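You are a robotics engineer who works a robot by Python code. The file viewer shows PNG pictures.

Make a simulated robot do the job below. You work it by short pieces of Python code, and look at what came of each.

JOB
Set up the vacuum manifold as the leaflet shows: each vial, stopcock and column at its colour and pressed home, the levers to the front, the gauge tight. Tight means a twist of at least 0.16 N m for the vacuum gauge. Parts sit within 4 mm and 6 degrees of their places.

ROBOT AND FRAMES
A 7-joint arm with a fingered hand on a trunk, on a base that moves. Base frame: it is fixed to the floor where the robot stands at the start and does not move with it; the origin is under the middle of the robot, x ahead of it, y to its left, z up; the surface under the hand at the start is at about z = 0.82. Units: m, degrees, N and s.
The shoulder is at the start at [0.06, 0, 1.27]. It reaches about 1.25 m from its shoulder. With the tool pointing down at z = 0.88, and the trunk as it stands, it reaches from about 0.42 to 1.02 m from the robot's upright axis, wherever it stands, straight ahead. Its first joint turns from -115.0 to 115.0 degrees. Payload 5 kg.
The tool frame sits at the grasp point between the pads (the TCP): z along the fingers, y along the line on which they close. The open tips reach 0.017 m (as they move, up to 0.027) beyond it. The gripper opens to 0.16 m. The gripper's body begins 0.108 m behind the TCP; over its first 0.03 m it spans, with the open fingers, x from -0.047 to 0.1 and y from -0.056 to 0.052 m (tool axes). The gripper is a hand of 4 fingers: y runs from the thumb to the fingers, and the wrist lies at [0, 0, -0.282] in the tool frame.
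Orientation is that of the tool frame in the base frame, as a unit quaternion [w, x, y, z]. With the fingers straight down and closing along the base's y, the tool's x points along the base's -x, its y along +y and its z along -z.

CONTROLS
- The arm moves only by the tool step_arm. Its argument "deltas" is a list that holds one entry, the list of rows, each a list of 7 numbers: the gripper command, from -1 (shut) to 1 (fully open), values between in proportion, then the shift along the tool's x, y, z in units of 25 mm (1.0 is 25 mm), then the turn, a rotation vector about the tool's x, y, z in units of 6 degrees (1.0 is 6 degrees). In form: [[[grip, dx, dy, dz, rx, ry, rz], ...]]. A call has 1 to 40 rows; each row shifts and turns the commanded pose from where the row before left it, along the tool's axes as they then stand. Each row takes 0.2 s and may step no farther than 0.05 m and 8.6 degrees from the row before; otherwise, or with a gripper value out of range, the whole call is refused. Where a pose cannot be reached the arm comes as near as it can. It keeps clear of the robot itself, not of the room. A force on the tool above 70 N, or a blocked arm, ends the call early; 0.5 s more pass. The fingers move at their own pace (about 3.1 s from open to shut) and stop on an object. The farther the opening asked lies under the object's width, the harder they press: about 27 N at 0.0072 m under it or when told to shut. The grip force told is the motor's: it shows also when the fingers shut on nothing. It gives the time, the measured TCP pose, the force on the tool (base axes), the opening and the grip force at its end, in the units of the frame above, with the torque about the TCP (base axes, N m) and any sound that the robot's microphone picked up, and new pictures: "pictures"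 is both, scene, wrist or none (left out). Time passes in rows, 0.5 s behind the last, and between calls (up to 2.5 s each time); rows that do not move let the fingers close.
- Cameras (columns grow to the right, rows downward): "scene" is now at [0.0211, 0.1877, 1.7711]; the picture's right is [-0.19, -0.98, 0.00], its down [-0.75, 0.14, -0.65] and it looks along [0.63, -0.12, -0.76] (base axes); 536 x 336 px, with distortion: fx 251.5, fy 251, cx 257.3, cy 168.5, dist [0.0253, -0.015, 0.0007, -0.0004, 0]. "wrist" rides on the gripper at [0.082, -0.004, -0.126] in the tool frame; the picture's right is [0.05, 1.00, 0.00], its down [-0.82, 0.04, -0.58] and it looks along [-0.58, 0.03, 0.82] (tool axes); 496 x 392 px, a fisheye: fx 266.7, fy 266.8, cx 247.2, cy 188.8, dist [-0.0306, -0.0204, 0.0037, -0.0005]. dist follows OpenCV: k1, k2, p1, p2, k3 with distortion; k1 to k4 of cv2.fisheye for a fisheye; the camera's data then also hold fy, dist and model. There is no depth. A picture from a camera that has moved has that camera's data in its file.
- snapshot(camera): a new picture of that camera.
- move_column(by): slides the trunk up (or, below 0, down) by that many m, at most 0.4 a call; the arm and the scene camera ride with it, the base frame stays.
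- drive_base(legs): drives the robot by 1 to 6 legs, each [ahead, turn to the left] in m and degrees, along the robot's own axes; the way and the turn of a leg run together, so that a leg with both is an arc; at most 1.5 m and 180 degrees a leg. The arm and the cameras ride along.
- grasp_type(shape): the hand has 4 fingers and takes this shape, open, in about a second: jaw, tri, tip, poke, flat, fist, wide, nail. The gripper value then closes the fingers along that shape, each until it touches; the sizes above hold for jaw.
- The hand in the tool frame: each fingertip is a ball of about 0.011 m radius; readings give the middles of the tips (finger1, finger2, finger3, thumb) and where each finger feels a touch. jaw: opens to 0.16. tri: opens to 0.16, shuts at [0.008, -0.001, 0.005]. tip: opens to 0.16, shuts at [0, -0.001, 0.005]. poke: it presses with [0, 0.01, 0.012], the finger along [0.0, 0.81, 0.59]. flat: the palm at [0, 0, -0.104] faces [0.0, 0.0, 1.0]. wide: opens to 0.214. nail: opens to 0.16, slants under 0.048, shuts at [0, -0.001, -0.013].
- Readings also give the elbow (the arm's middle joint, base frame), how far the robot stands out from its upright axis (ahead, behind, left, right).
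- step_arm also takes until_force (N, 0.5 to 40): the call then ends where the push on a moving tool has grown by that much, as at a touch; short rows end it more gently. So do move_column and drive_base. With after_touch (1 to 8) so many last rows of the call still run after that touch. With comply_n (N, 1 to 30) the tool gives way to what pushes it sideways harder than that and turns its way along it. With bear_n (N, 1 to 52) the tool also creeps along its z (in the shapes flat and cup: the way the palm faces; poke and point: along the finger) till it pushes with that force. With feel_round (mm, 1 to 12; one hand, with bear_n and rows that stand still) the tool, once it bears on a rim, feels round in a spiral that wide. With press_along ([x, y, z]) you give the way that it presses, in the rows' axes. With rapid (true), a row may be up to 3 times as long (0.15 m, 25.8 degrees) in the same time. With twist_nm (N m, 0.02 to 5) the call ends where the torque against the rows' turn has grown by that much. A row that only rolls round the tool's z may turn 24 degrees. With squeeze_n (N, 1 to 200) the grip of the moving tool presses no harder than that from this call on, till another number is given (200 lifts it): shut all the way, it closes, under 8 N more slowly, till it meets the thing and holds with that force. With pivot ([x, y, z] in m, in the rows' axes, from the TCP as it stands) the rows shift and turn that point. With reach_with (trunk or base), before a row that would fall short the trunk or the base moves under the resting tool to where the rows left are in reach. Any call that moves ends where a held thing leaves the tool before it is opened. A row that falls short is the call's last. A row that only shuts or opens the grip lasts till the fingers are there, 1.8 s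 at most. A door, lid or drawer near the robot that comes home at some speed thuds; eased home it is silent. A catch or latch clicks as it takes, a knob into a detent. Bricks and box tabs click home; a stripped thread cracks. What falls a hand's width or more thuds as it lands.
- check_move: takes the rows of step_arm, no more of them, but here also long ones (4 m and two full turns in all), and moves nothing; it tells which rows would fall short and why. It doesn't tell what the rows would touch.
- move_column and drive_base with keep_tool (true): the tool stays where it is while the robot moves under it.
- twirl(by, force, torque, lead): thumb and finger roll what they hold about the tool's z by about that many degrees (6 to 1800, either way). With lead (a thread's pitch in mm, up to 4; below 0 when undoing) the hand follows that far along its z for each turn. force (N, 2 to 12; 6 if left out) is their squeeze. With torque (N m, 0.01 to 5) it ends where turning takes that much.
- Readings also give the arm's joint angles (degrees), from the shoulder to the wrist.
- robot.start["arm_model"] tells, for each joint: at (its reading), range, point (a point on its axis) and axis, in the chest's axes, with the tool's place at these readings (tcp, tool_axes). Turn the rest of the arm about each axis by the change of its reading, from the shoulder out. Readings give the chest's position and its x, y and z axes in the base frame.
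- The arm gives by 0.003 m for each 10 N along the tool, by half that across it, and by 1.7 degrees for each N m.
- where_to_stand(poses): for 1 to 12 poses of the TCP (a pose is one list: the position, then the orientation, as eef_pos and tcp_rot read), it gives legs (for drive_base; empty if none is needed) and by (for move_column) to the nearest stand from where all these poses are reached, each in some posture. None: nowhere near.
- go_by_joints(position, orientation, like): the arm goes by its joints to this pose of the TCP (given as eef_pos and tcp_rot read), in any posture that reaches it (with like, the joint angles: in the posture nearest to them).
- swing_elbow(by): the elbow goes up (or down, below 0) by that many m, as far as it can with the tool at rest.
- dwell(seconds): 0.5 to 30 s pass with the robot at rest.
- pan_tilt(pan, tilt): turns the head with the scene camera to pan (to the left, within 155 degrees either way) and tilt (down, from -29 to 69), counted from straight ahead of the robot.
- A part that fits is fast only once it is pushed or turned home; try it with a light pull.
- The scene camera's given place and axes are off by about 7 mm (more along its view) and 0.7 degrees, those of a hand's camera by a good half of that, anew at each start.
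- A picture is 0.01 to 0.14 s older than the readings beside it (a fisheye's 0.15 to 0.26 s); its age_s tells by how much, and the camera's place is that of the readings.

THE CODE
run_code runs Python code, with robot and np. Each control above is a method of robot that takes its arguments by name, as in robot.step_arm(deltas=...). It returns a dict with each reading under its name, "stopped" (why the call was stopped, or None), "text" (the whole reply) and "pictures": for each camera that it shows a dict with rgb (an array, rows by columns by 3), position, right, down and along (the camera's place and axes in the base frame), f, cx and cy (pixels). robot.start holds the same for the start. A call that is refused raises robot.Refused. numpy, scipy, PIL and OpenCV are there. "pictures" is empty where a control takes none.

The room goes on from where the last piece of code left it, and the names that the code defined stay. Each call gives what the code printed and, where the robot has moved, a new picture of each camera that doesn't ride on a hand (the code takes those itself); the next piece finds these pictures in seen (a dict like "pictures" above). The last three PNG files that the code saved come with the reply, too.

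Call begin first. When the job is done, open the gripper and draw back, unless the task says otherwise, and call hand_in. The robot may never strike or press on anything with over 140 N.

Request:
begin()

```text
The code runs in /workdir/runs/start0.
time_s: 0.0
eef_pos: [0.6875, -0.132, 1.1715]
tcp_rot: [0.0, 0.0, 1.0, 0.0]
force: [-0.4, -0.2, 0.6]
wrist_torque: [-0.01, -0.02, -0.05]
opening: 0.1602
finger_force: 0.0
shape: jaw
fingertips: [[0.0305, 0.0904, 0.0071], [-0.0007, 0.0903, 0.0067], [-0.0299, 0.0903, 0.0065], [-0.0002, -0.0923, 0.0037]]
joint angles: [26.2, 26.2, 18.5, 102.9, -10.1, 52.4, -93.3]
elbow: [0.2963, -0.101, 1.7024]
trunk travel left (down, up): [-0.625, 0.365]
robot x, y, heading: [-0.002, -0.0008, 0.1]
stands out: [0.742, 0.31, 0.35, 0.35]
chest position: [0.0003, -0.0002, 1.2704]
chest axes: [[1.0, 0.0, -0.0001], [0.0, 1.0, 0.0], [0.0001, 0.0, 1.0]]
head pan, tilt: [-10.8, 49.8]
at 0 s; pictures: scene
```

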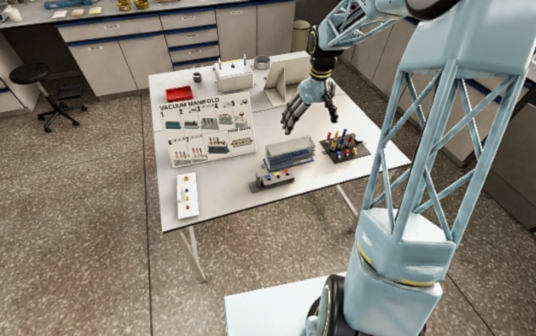

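```python
from PIL import Image
import numpy as np, cv2
print(robot.start.keys())
print({k:v for k,v in robot.start.items() if k not in ('pictures','text')})
def save(p,name,scale=2,crop=None):
    im=p['rgb'] if isinstance(p,dict) else p
    im=np.asarray(im)
    if crop: im=im[crop[1]:crop[3],crop[0]:crop[2]]
    im=cv2.resize(im,None,fx=scale,fy=scale,interpolation=cv2.INTER_CUBIC)
    Image.fromarray(im).save(name)
s=robot.snapshot(camera='scene'); w=robot.snapshot(camera='wrist')
print(s.keys()); 
ps=s['pictures']['scene']; pw=w['pictures']['wrist']
print({k:v for k,v in ps.items() if k!='rgb'});print({k:v for k,v in pw.items() if k!='rgb'})
save(ps,'s.png',4,(130,30,430,250)); save(pw,'w.png',2)
```

```text
dict_keys(['stopped', 'text', 'time_s', 'eef_pos', 'tcp_rot', 'force', 'wrist_torque', 'opening', 'finger_force', 'shape', 'fingertips', 'joint angles', 'elbow', 'trunk travel left (down, up)', 'robot x, y, heading', 'stands out', 'chest position', 'chest axes', 'head pan, tilt', 'pictures', 'arm_model'])
{'stopped': None, 'time_s': 0.0, 'eef_pos': [0.6875, -0.132, 1.1715], 'tcp_rot': [0.0, 0.0, 1.0, 0.0], 'force': [-0.4, -0.2, 0.6], 'wrist_torque': [-0.01, -0.02, -0.05], 'opening': 0.1602, 'finger_force': 0.0, 'shape': 'jaw', 'fingertips': [[0.0305, 0.0904, 0.0071], [-0.0007, 0.0903, 0.0067], [-0.0299, 0.0903, 0.0065], [-0.0002, -0.0923, 0.0037]], 'joint angles': [26.2, 26.2, 18.5, 102.9, -10.1, 52.4, -93.3], 'elbow': [0.2963, -0.101, 1.7024], 'trunk travel left (down, up)': [-0.625, 0.365], 'robot x, y, heading': [-0.002, -0.0008, 0.1], 'stands out': [0.742, 0.31, 0.35, 0.35], 'chest position': [0.0003, -0.0002, 1.2704], 'chest axes': [[1.0, 0.0, -0.0001], [0.0, 1.0, 0.0], [0.0001, 0.0, 1.0]], 'head pan, tilt': [-10.8, 49.8], 'arm_model': {'at': [26.24, 26.22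, 18.51, 102.94, -10.11, 52.44, -93.33], 'range': [[-112.0, 112.0], [-18.0, 155.0], [-147.0, 147.0], [2.0, 147.0], [-164.0, 164.0], [-115.0, 115.0], [-172.0, 172.0]], 'point': [[0.0599, 0.0, -0.0999], [0.0599, 0.0, 0.0001], [0.1192, -0.0293, 0.1344], [0.2967, -0.1015, 0.4298], [0.4389, -0.1173, 0.3737], [0.687, -0.1315, 0.1828], [0.687, -0.1314, 0.1128]], 'axis': [[0.0001, 0.0, -1.0], [0.4422, 0.8969, 0.0], [0.3962, -0.1954, 0.8971], [0.1639, 0.9765, 0.1403], [0.7917, -0.0454, -0.6092], [0.0581, 0.9983, 0.0011], [0.0006, 0.0011, -1.0]], 'slides': [False, False, False, False, False, False, False], 'tcp': [0.6871, -0.1312, -0.0989], 'tool_axes': [[-1.0, 0.0001, -0.0006], [0.0001, 1.0, 0.0011], [0.0006, 0.0011, -1.0]]}}
dict_keys(['stopped', 'text', 'taken', 'pictures'])
{'position': array([0.0211, 0.1877, 1.7711]), 'right': array([-0.1881, -0.9822,  0.    ]), 'down': array([-0.7504,  0.1437, -0.6452]), 'along': array([ 0.6337, -0.1214, -0.764 ]), 'f': 251.5, 'cx': 257.3, 'cy': 168.5, 'fy': 251.0, 'dist': array([ 0.0253, -0.015 ,  0.0007, -0.0004,  0.    ]), 'model': 'radial', 'age_s': 0.036}
{'position': array([ 0.6054, -0.1354,  1.2965]), 'right': array([-0.0525,  0.9987,  0.0018]), 'down': array([0.8151, 0.0418, 0.5778]), 'along': array([ 0.577 ,  0.0318, -0.8162]), 'f': 266.7, 'cx': 247.2, 'cy': 188.8, 'fy': 266.8, 'dist': array([-0.0306, -0.0204,  0.0037, -0.0005]), 'model': 'fisheye', 'age_s': 0.206}
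at 0 s; pictures: s.png, w.png
```

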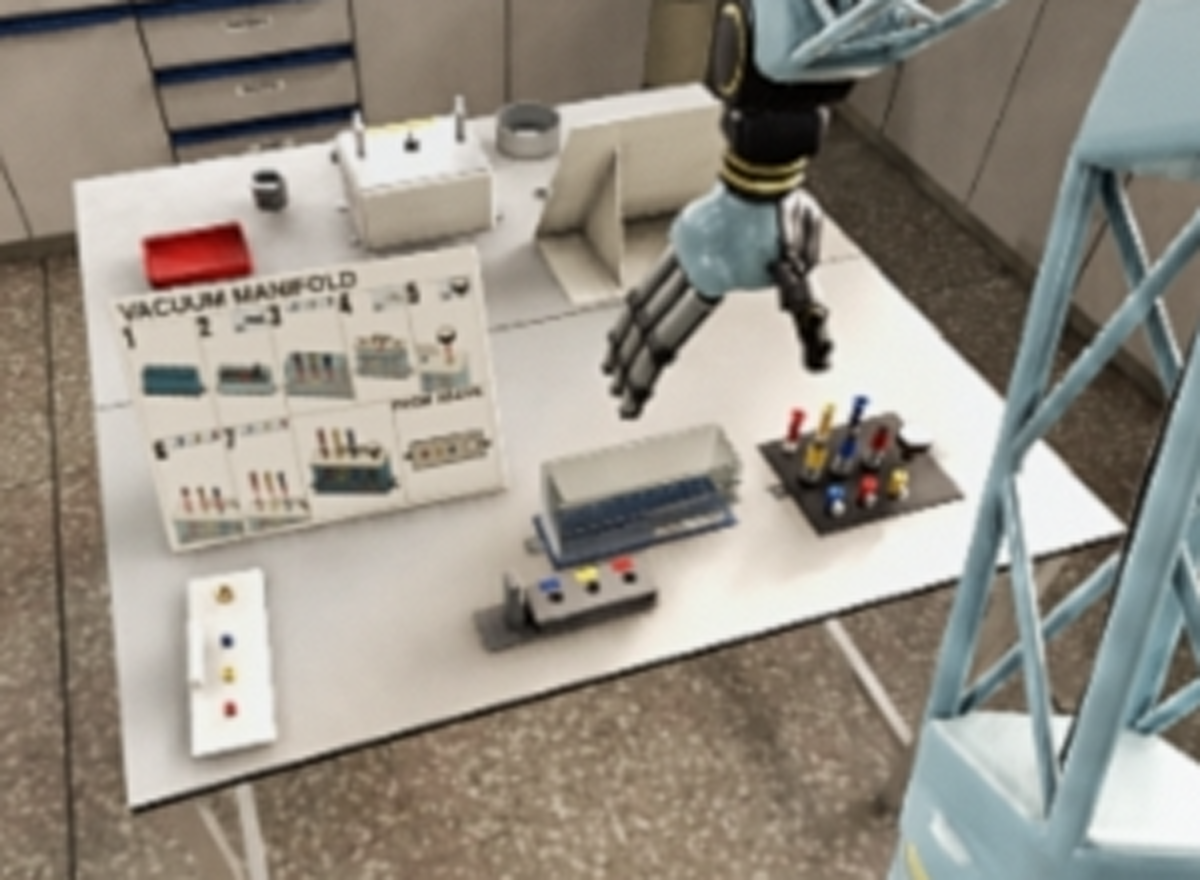

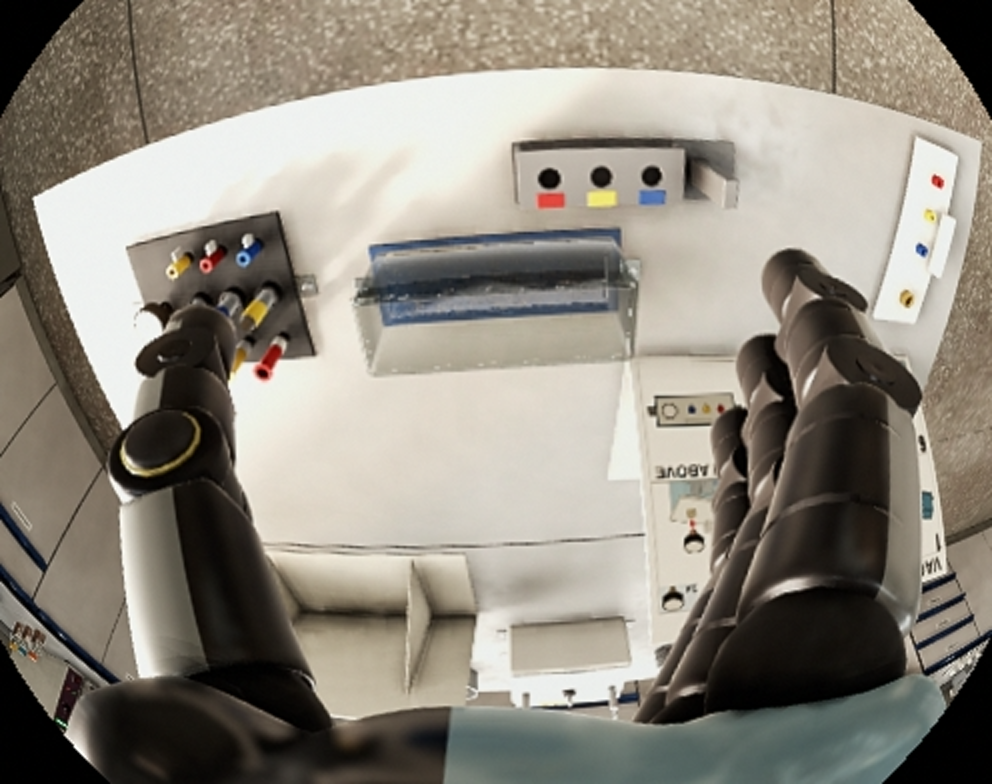

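```python
from scipy.spatial.transform import Rotation as Rot
np.set_printoptions(precision=4,suppress=True,linewidth=150)
def ray(p,u,v):
    K=np.array([[p['f'],0,p['cx']],[0,p['fy'],p['cy']],[0,0,1.]])
    pt=np.array([[[u,v]]],float)
    if p['model']=='fisheye':
        x=(u-p['cx'])/p['f']; y=(v-p['cy'])/p['fy']; td=np.hypot(x,y); k=p['dist']; th=td
        for i in range(30):
            f=th*(1+k[0]*th**2+k[1]*th**4+k[2]*th**6+k[3]*th**8)-td
            df=1+3*k[0]*th**2+5*k[1]*th**4+7*k[2]*th**6+9*k[3]*th**8
            th-=f/df
        d=np.array([np.sin(th)*x/max(td,1e-9),np.sin(th)*y/max(td,1e-9),np.cos(th)])
    else:
        x,y=cv2.undistortPoints(pt,K,np.array(p['dist']))[0,0]; d=np.array([x,y,1.])
    d=d[0]*np.array(p['right'])+d[1]*np.array(p['down'])+d[2]*np.array(p['along'])
    return d/np.linalg.norm(d)
def onz(p,u,v,z):
    d=ray(p,u,v); o=np.array(p['position']); return o+d*(z-o[2])/d[2]
def proj(p,P):
    P=np.asarray(P,float); Q=P.reshape(-1,3)-np.array(p['position'])
    c=np.stack([Q@np.array(p['right']),Q@np.array(p['down']),Q@np.array(p['along'])],1)
    k=p['dist']
    if p['model']=='fisheye':
        r=np.hypot(c[:,0],c[:,1]); th=np.arctan2(r,c[:,2]); td=th*(1+k[0]*th**2+k[1]*th**4+k[2]*th**6+k[3]*th**8)
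        x=c[:,0]/np.maximum(r,1e-9)*td; y=c[:,1]/np.maximum(r,1e-9)*td
    else:
        x=c[:,0]/c[:,2]; y=c[:,1]/c[:,2]; r2=x*x+y*y; g=1+k[0]*r2+k[1]*r2**2+k[4]*r2**3
        x,y=x*g+2*k[2]*x*y+k[3]*(r2+2*x*x), y*g+k[2]*(r2+2*y*y)+2*k[3]*x*y
    return np.stack([x*p['f']+p['cx'],y*p['fy']+p['cy']],1).reshape(P.shape[:-1]+(2,))
def tri(obs):
    A=np.zeros((3,3));b=np.zeros(3)
    for p,u,v in obs:
        d=ray(p,u,v);M=np.eye(3)-np.outer(d,d);A+=M;b+=M@np.array(p['position'])
    X=np.linalg.solve(A,b)
    return X,[np.round(proj(p,X)-[u,v],1) for p,u,v in obs]
def q2R(q): return Rot.from_quat([q[1],q[2],q[3],q[0]]).as_matrix()
def R2q(R):
    q=Rot.from_matrix(R).as_quat(); return [float(q[3]),float(q[0]),float(q[1]),float(q[2])]
for n,(u,v) in dict(leafBL=(175,550),leafBR=(508,490),lid1=(192,757),lid2=(275,740),tankFL=(555,567),tankFR=(737,522),rackL=(487,650),trayFL=(820,535),trayFR=(962,495),trayBL=(757,445),tabFL=(132,808),tabFR=(1125,532)).items():
    print(n,onz(ps,130+u/4-.375,30+v/4-.375,0.82))
print(tri([(ps,130+624/4,30+566/4),(pw,551/2,200/2)]))
print(tri([(ps,130+224/4,30+594/4),(pw,906/2,298/2)]))
print(tri([(ps,130+820/4,30+535/4),(pw,278/2,211/2)]))
```

```text
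leafBL [0.8972 0.4436 0.82  ]
leafBR [0.9212 0.0189 0.82  ]
lid1 [0.5996 0.4191 0.82  ]
lid2 [0.6034 0.3326 0.82  ]
tankFL [ 0.7816 -0.0133  0.82  ]
tankFR [ 0.8108 -0.2567  0.82  ]
rackL [0.6756 0.09   0.82  ]
trayFL [ 0.7702 -0.3516  0.82  ]
trayFR [ 0.8012 -0.5585  0.82  ]
trayBL [ 0.9409 -0.3302  0.82  ]
tabFL [0.552  0.4779 0.82  ]
tabFR [ 0.7034 -0.7276  0.82  ]
(array([ 0.725 , -0.0822,  0.8712]), [array([-0.1, -0.1]), array([-0.2, -0.2])])
(array([0.7833, 0.375 , 0.8489]), [array([0.4, 0.8]), array([0.6, 1.7])])
(array([ 0.7442, -0.3303,  0.8499]), [array([-1. ,  0.1]), array([-2.5, -0.3])])
at 0 s; pictures: none, as the robot has not moved
```

```python
BL=np.array([0.8972,0.4436,0.82]);BR=np.array([0.9212,0.0189,0.82]);b=(BR-BL)/np.linalg.norm(BR-BL)
for (u,v),B in (((110,298),BL),((474,248),BR)):
    d=ray(ps,130+u/4-.375,30+v/4-.375);o=ps['position'];t=(B-o)@b/(d@b);print(o+t*d)
S={'r':robot.start,'g':1.0}
def upd(r):
    if 'eef_pos' in r: S['r']=r
    return r
def pose():
    r=S['r']; return np.array(r['eef_pos'],float),q2R(r['tcp_rot'])
def brief(r):
    ks=['stopped','time_s','eef_pos','tcp_rot','force','wrist_torque','opening','finger_force']
    print({k:r.get(k) for k in ks}, {k:v for k,v in r.items() if any(s in k for s in('sound','touch','heard','mean'))})
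def rows_to(p0,R0,p1,R1,g,step=0.04,ang=7,nmin=1):
    rv=Rot.from_matrix(R0.T@R1).as_rotvec()
    n=max(nmin,int(np.ceil(np.linalg.norm(p1-p0)/step-1e-6)),int(np.ceil(np.degrees(np.linalg.norm(rv))/ang-1e-6)))
    rows=[];R=R0.copy()
    for i in range(n):
        d=R.T@((p1-p0)/n)
        rows.append([float(g)]+list(map(float,d/0.025))+list(map(float,np.degrees(rv)/n/6)))
        R=R@Rot.from_rotvec(rv/n).as_matrix()
    return rows
def move(p=None,R=None,g=None,step=0.04,ang=7,hold=0,quiet=False,**kw):
    p0,R0=pose()
    p=p0 if p is None else np.array(p,float); R=R0 if R is None else R
    if g is not None: S['g']=g
    rows=rows_to(p0,R0,p,R,S['g'],step,ang)+[[S['g'],0,0,0,0,0,0]]*hold
    for i in range(0,len(rows),40):
        r=upd(robot.step_arm(deltas=[rows[i:i+40]],**kw))
        if r['stopped']: break
    if not quiet: brief(r)
    return r
def check(p,R):
    p0,R0=pose()
    return robot.check_move(deltas=[rows_to(p0,R0,np.array(p,float),R,S['g'],0.1,20)])['text']
RD=np.diag([-1.,1,-1])
def Rz(a): return Rot.from_euler('z',a,degrees=True).as_matrix()
def Ry(a): return Rot.from_euler('y',a,degrees=True).as_matrix()
def Rx(a): return Rot.from_euler('x',a,degrees=True).as_matrix()
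PIC={}
def snap(name,cam='wrist'):
    p=robot.snapshot(camera=cam)['pictures'][cam]; p['pose']=pose(); PIC[name]=p; return p
def saver(p,name,scale=2,crop=None):
    im=np.asarray(p['rgb'])
    if crop: im=im[crop[1]:crop[3],crop[0]:crop[2]]
    im=cv2.resize(im[::-1,::-1],None,fx=scale,fy=scale,interpolation=cv2.INTER_CUBIC)
    Image.fromarray(im).save(name)
PIC['w0']=pw;PIC['s0']=ps
r=move([0.85,0.22,1.12],RD)
print(r['text'])
p=snap('leaf0');saver(p,'w.png',2.5)
```

```text
[1.0512 0.4523 1.0851]
[1.0901 0.0284 1.0748]
{'stopped': None, 'time_s': 2.5, 'eef_pos': [0.8497, 0.2209, 1.1193], 'tcp_rot': [-0.002, 0.001, 1.0, -0.001], 'force': [0.5, -0.5, 0.6], 'wrist_torque': [-0.03, -0.01, 0.0], 'opening': 0.1602, 'finger_force': 0.1} {}
time_s: 2.5
eef_pos: [0.8497, 0.2209, 1.1193]
tcp_rot: [-0.002, 0.001, 1.0, -0.001]
force: [0.5, -0.5, 0.6]
wrist_torque: [-0.03, -0.01, 0.0]
opening: 0.1602
finger_force: 0.1
shape: jaw
fingertips: [[0.0302, 0.0897, 0.0048], [-0.0001, 0.0902, 0.0052], [-0.0296, 0.0895, 0.0059], [-0.0002, -0.0923, 0.0037]]
joint angles: [-5.4, 48.1, 18.3, 71.0, -15.2, 63.4, -65.1]
elbow: [0.4586, 0.0505, 1.57]
joints allow a turn about the tool's z of: [270.0, -120.0]
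trunk travel left (down, up): [-0.625, 0.365]
robot x, y, heading: [-0.002, -0.0008, 0.1]
stands out: [0.914, 0.31, 0.35, 0.35]
chest position: [0.0003, -0.0004, 1.2704]
chest axes: [[1.0, -0.0001, 0.0], [0.0001, 1.0, 0.0002], [0.0, -0.0002, 1.0]]
head pan, tilt: [-10.8, 49.8]
at 2 s; pictures: scene, w.png
```

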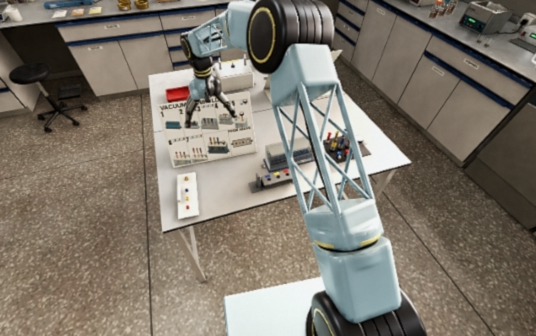

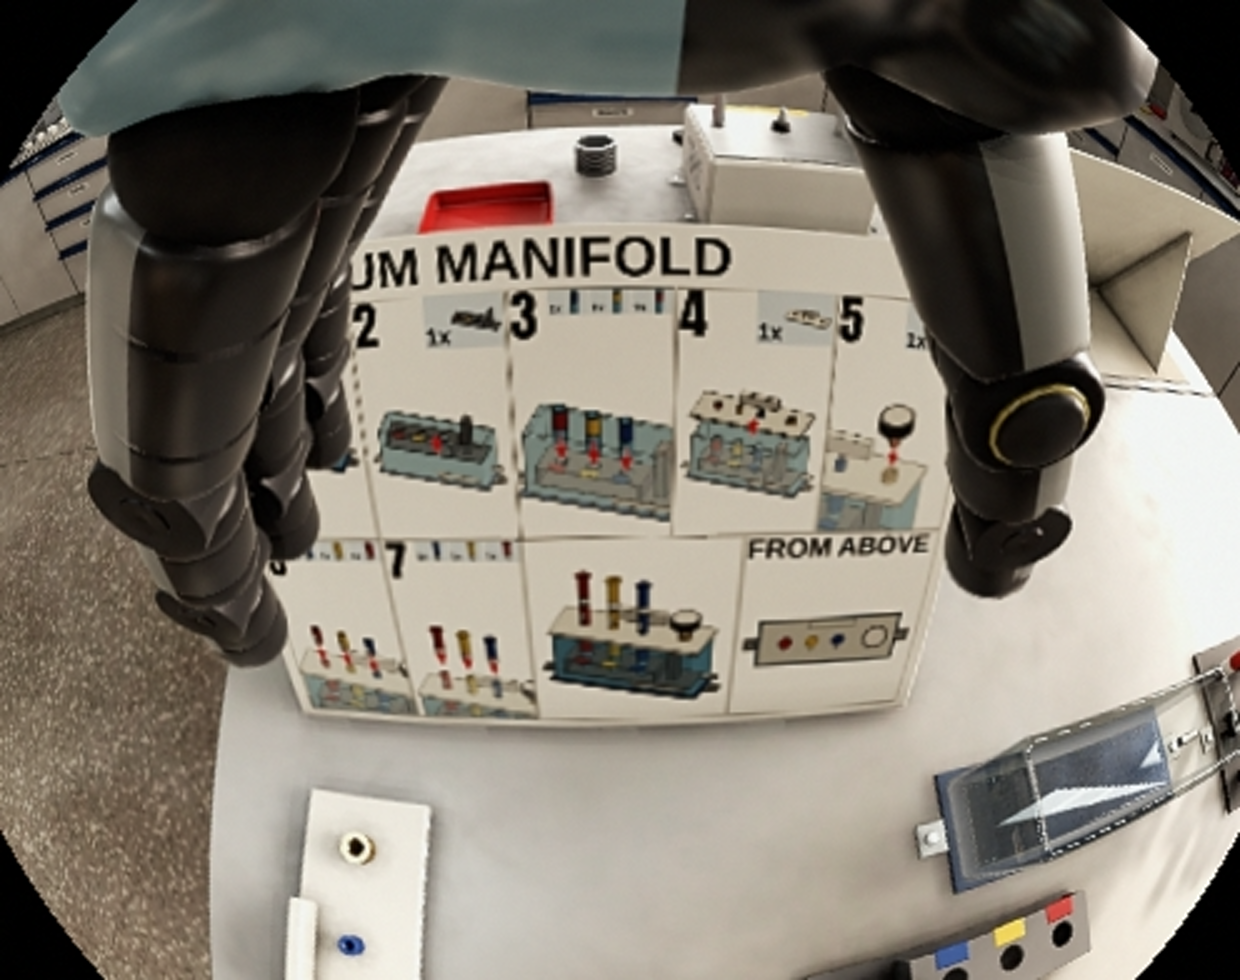

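```python
def unr(u,v,scale,crop=(0,0,496,392)):
    # coords in rotated, scaled picture -> raw pixel
    return crop[2]-1-((u+.5)/scale-.5), crop[3]-1-((v+.5)/scale-.5)
L=PIC['leaf0']
print(tri([(ps,130+508/4-.375,30+490/4-.375),(L,*unr(906,708,2.5))]))
print(tri([(ps,130+175/4-.375,30+550/4-.375),(L,*unr(305,714,2.5))]))
print(tri([(ps,130+356/4-.375,30+278/4-.375),(L,*unr(731,258,2.5))]))
up=np.array([0.16,0.009,0.26]);up/=np.linalg.norm(up); nrm=np.cross(b,up); nrm/=np.linalg.norm(nrm); print(nrm)
def leafpose(s,t,off=0.05,pitch=50):
    P=BL+b*s+up*t+nrm*off
    return P,Rz(3)@Ry(-pitch)@RD
P,R=leafpose(0.3,0.25,0.06);print(P,R,check(P,R))
```

```text
(array([0.9003, 0.0249, 0.8395]), [array([-0.4,  0.4]), array([-1.4,  0.9])])
(array([0.8702, 0.4337, 0.8469]), [array([0.6, 0.3]), array([1.4, 0.9])])
(array([1.0579, 0.1745, 1.0658]), [array([0.3, 1.2]), array([0.5, 4.2])])
[-0.8499 -0.048   0.5247]
[0.9941 0.1486 1.0643] [[-0.6419 -0.0523  0.765 ]
 [-0.0336  0.9986  0.0401]
 [-0.766   0.     -0.6428]] every row is in reach
fingertips at the last pose, as now bent (base frame): [[0.975, 0.238, 1.039], [0.994, 0.239, 1.062], [1.013, 0.24, 1.085], [1.002, 0.057, 1.063]]
at 2 s; pictures: scene
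```

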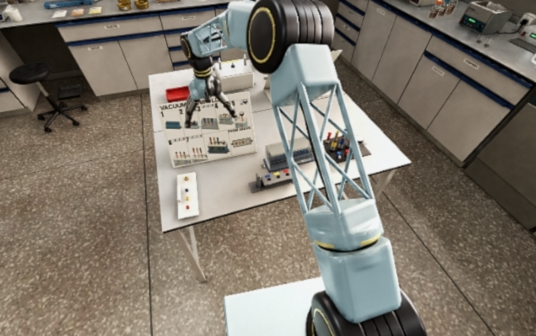

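```python
BL=np.array([0.8702,0.4337,0.843]);BR=np.array([0.9003,0.0249,0.843]);b=(BR-BL)/np.linalg.norm(BR-BL)
T=np.array([1.05,0.1745,1.0658]);up=T-BL;up-=b*(up@b);print(np.linalg.norm(up));up/=np.linalg.norm(up);nrm=np.cross(b,up);print(nrm)
for i,(s_,t_) in enumerate([(0.32,0.22),(0.2,0.22),(0.09,0.22)]):
    P,R=leafpose(s_,t_,0.06,45); r=move(P,R,hold=1)
    p=snap('leafU%d'%i);saver(p,'l%d.png'%i,3.5,(70,0,430,300))
```

```text
0.27446292507303005
[-0.8096 -0.0596  0.584 ]
{'stopped': None, 'time_s': 4.8, 'eef_pos': [0.9732, 0.1214, 1.0573], 'tcp_rot': [0.383, -0.025, 0.923, 0.013], 'force': [0.1, -0.7, -0.5], 'wrist_torque': [0.03, 0.0, 0.01], 'opening': 0.1602, 'finger_force': 0.0} {}
{'stopped': None, 'time_s': 6.0, 'eef_pos': [0.9655, 0.24, 1.0571], 'tcp_rot': [0.384, -0.023, 0.923, 0.007], 'force': [-0.1, 0.4, -0.2], 'wrist_torque': [0.0, 0.0, -0.01], 'opening': 0.1602, 'finger_force': 0.1} {}
{'stopped': None, 'time_s': 7.3, 'eef_pos': [0.9565, 0.3514, 1.0566], 'tcp_rot': [0.383, -0.026, 0.923, 0.01], 'force': [0.2, -0.2, -0.8], 'wrist_torque': [0.01, 0.01, 0.02], 'opening': 0.1602, 'finger_force': 0.2} {}
at 7 s; pictures: scene, l0.png, l1.png, l2.png
```

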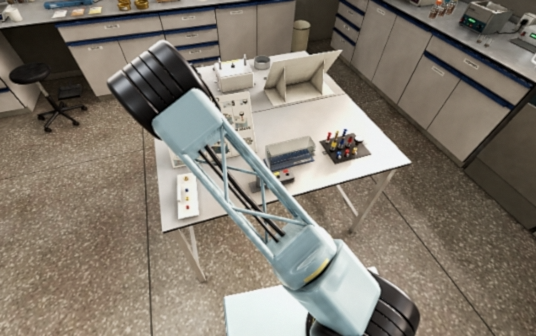

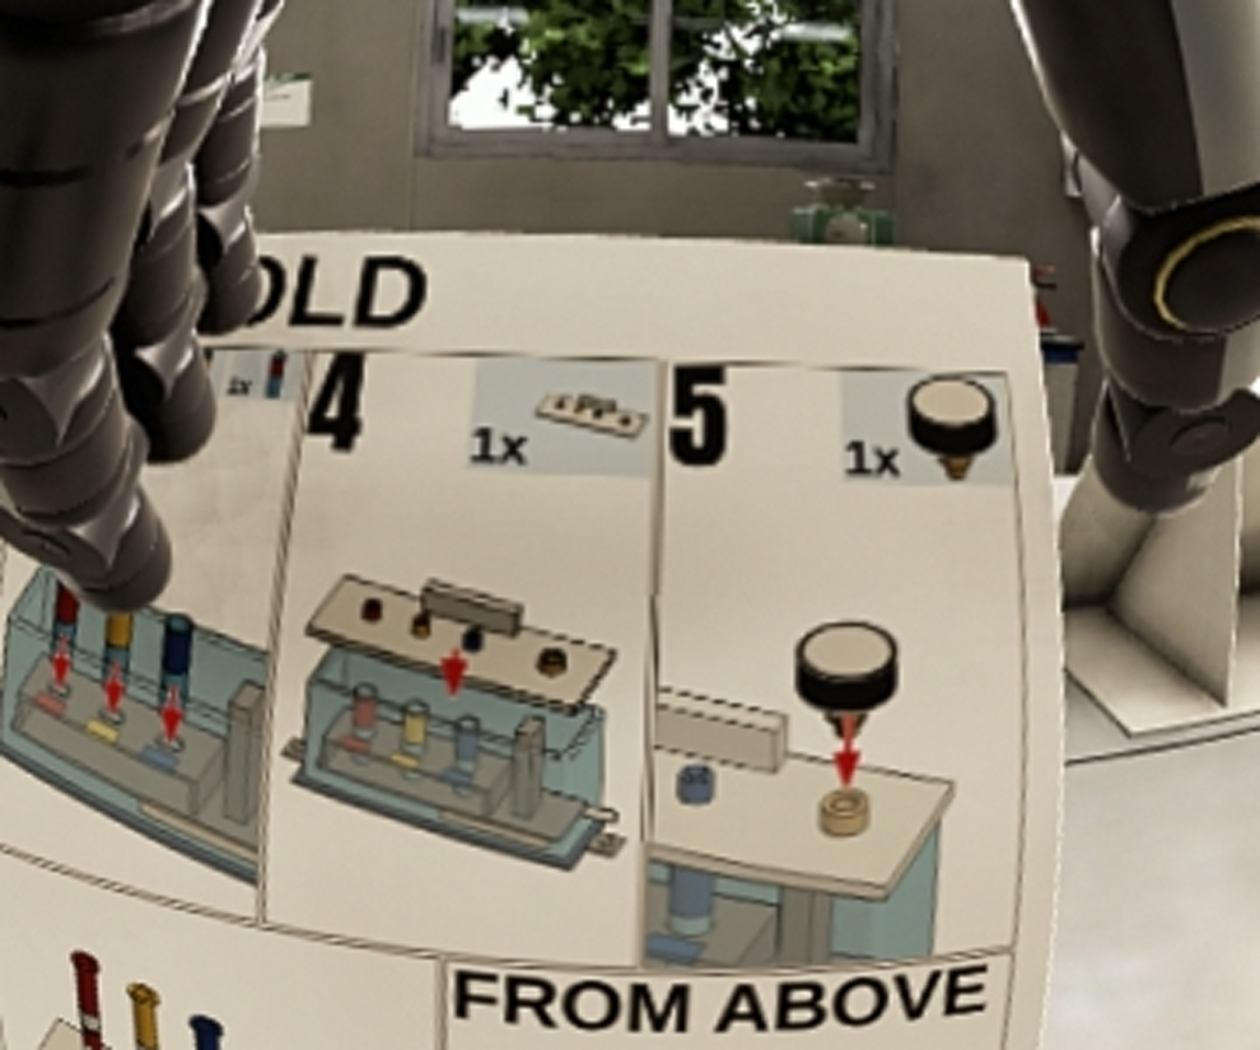

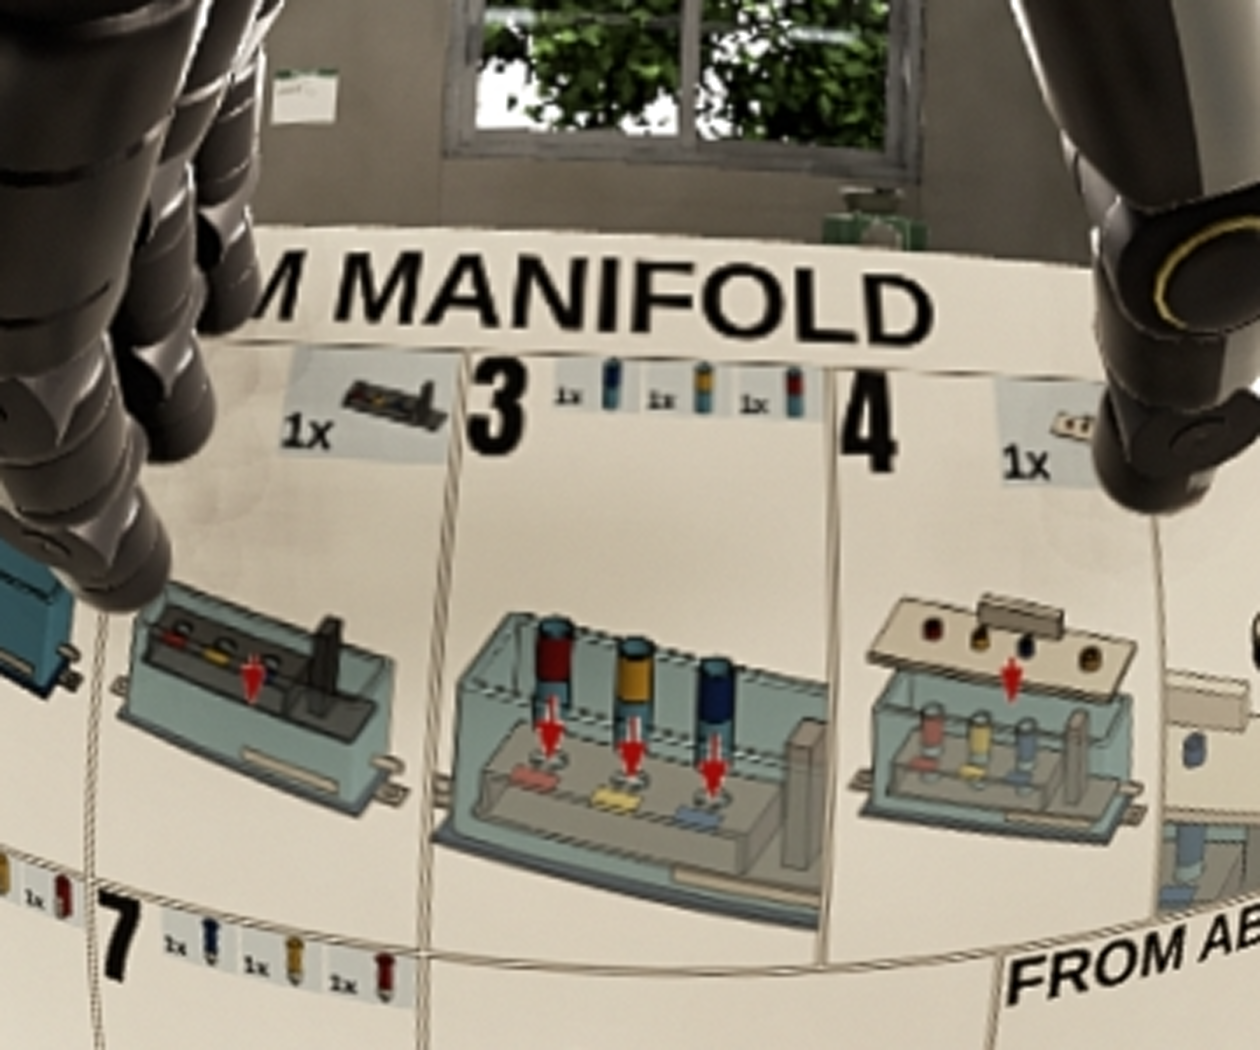

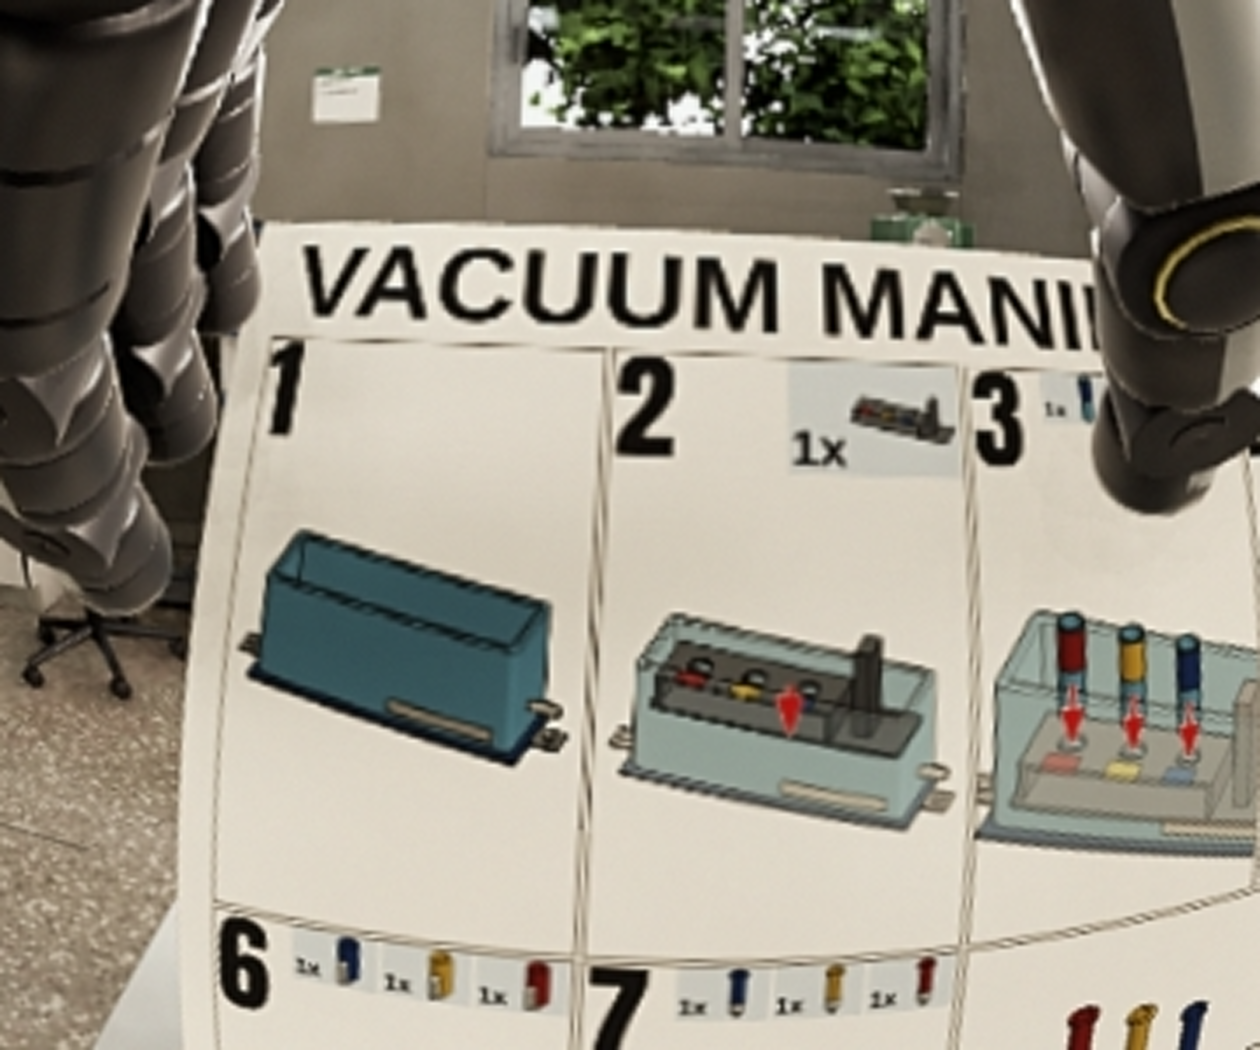

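```python
for i,(s_,t_) in enumerate([(0.085,0.08),(0.2,0.08),(0.32,0.08)]):
    P,R=leafpose(s_,t_,0.055,35); r=move(P,R,hold=1)
    p=snap('leafL%d'%i);saver(p,'l%d.png'%i,4,(100,0,400,250))
```

```text
{'stopped': None, 'time_s': 8.8, 'eef_pos': [0.8777, 0.3471, 0.9394], 'tcp_rot': [0.302, -0.025, 0.953, 0.011], 'force': [0.2, -0.9, 0.3], 'wrist_torque': [0.03, 0.03, -0.02], 'opening': 0.1602, 'finger_force': 0.1} {}
{'stopped': None, 'time_s': 10.0, 'eef_pos': [0.8869, 0.2343, 0.9411], 'tcp_rot': [0.3, -0.026, 0.953, 0.007], 'force': [0.6, -0.1, 0.3], 'wrist_torque': [0.04, 0.0, 0.0], 'opening': 0.1602, 'finger_force': 0.1} {}
{'stopped': None, 'time_s': 11.2, 'eef_pos': [0.8953, 0.1141, 0.9391], 'tcp_rot': [0.297, -0.023, 0.955, 0.007], 'force': [-0.2, 0.7, -0.4], 'wrist_torque': [0.02, 0.06, 0.01], 'opening': 0.1602, 'finger_force': 0.0} {}
at 11 s; pictures: scene, l0.png, l1.png, l2.png
```

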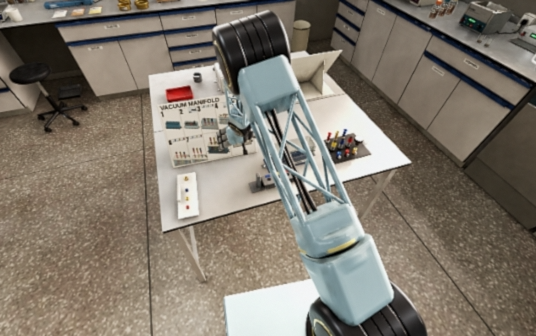

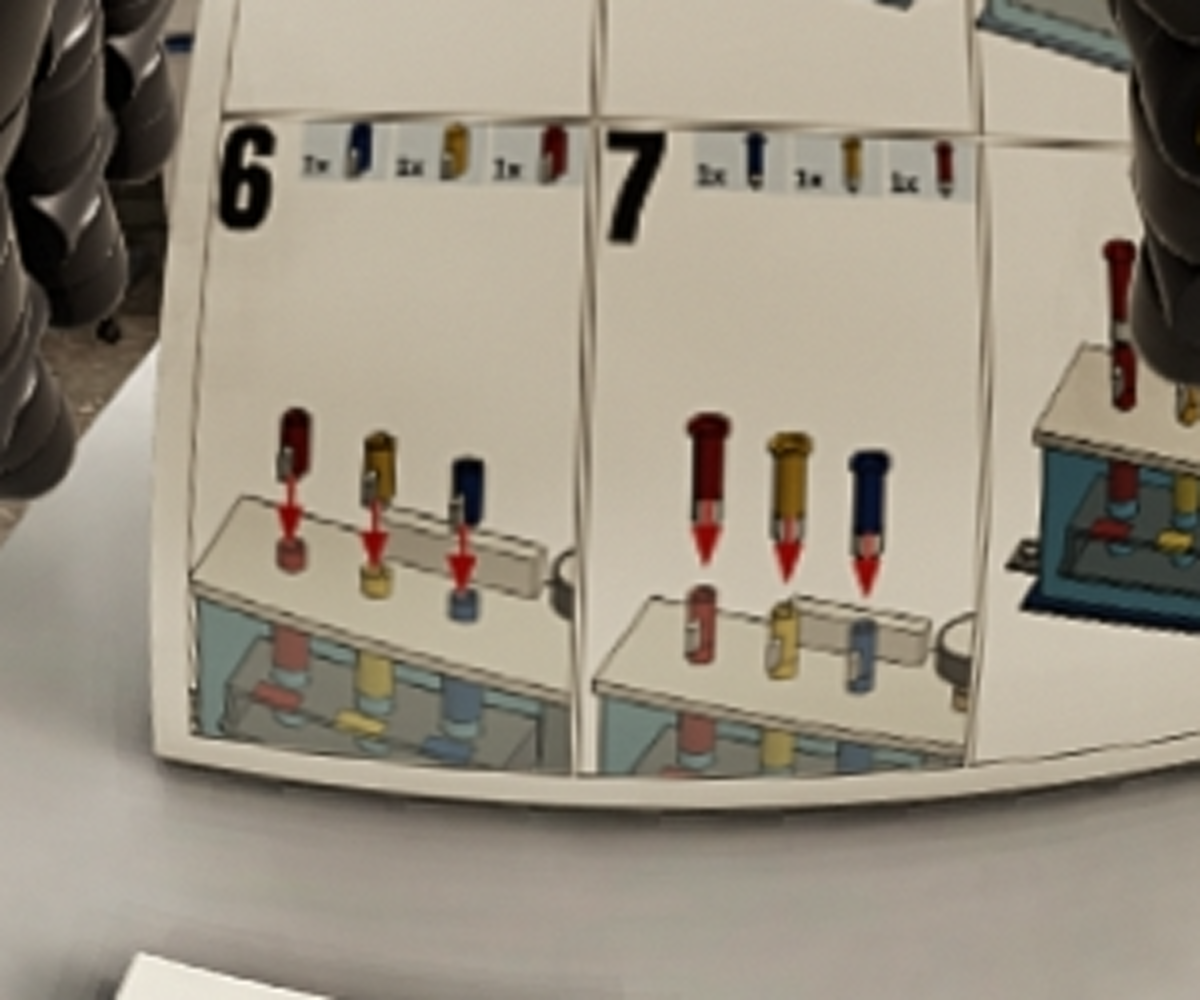

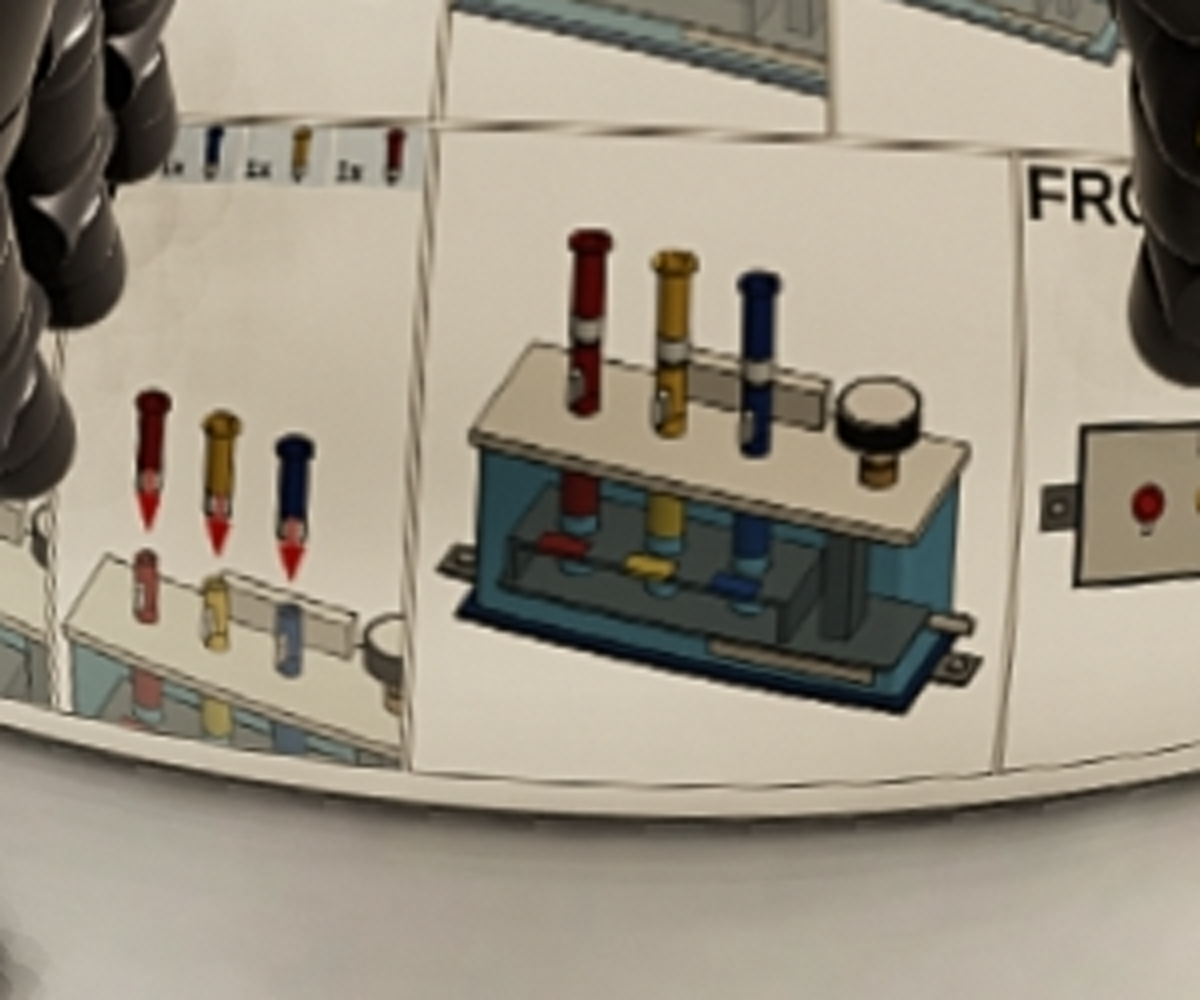

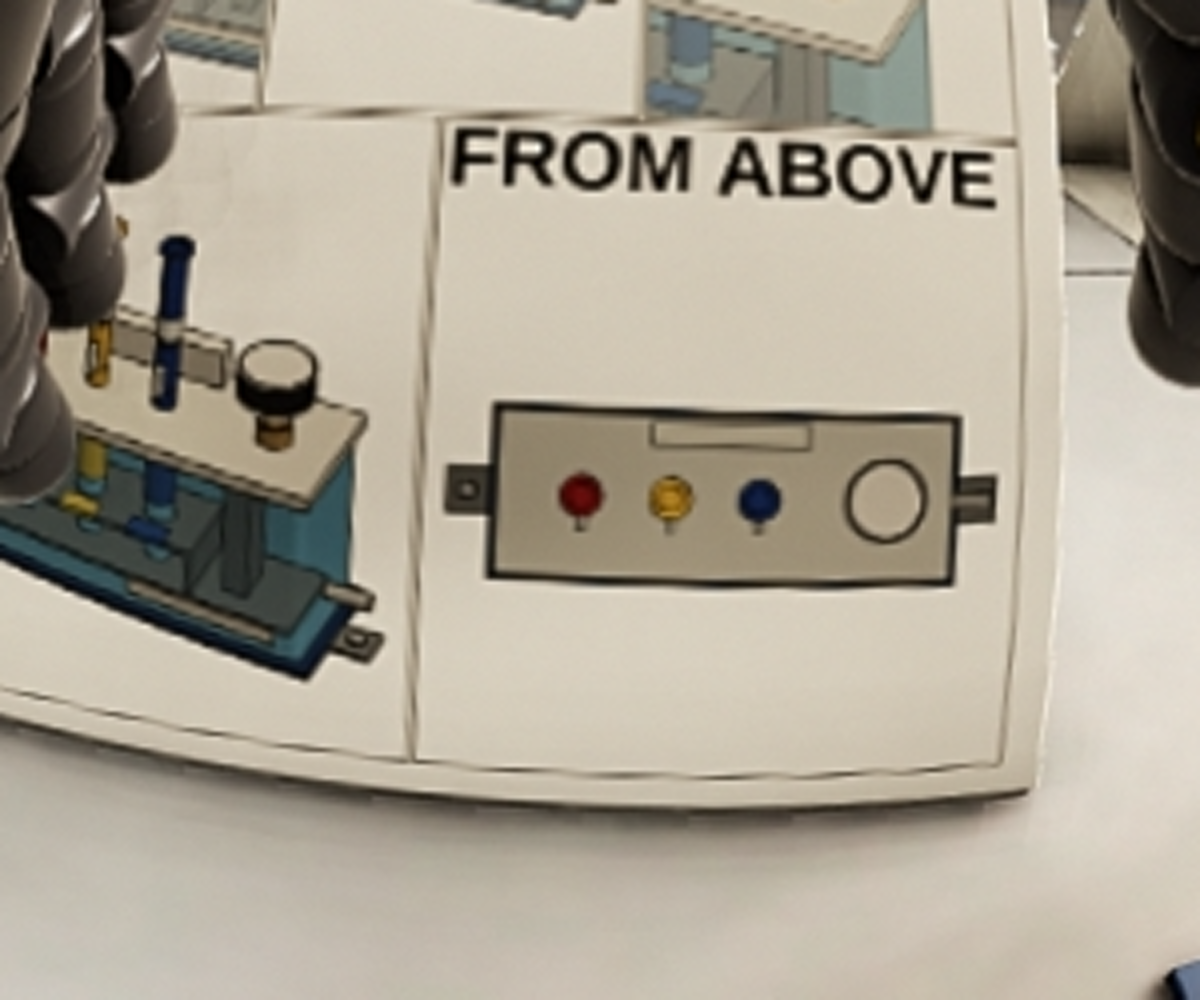

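```python
move([0.82,0.11,1.05],RD,quiet=True)
move([0.78,-0.10,1.0],RD,hold=1);p=snap('t0');saver(p,'l0.png',2.5)
move([0.84,-0.12,1.0],Ry(15)@RD,hold=1);p=snap('t1');saver(p,'l1.png',2.5)
move([0.84,-0.40,1.02],Ry(0)@RD,hold=1);p=snap('y0');saver(p,'l2.png',2.5)
```

```text
{'stopped': None, 'time_s': 14.4, 'eef_pos': [0.7783, -0.1012, 1.0002], 'tcp_rot': [0.001, 0.001, 1.0, -0.002], 'force': [-0.4, -0.1, 0.4], 'wrist_torque': [-0.03, 0.02, -0.02], 'opening': 0.1602, 'finger_force': 0.0} {}
{'stopped': None, 'time_s': 15.8, 'eef_pos': [0.8414, -0.1201, 0.9986], 'tcp_rot': [-0.132, 0.0, 0.991, -0.001], 'force': [0.5, 0.0, 0.4], 'wrist_torque': [0.01, 0.0, -0.01], 'opening': 0.1602, 'finger_force': 0.1} {}
{'stopped': None, 'time_s': 18.1, 'eef_pos': [0.8376, -0.4017, 1.0221], 'tcp_rot': [0.0, 0.003, 1.0, 0.0], 'force': [0.3, -0.2, -0.4], 'wrist_torque': [-0.01, -0.02, -0.02], 'opening': 0.1602, 'finger_force': 0.0} {}
at 18 s; pictures: scene, l0.png, l1.png, l2.png
```

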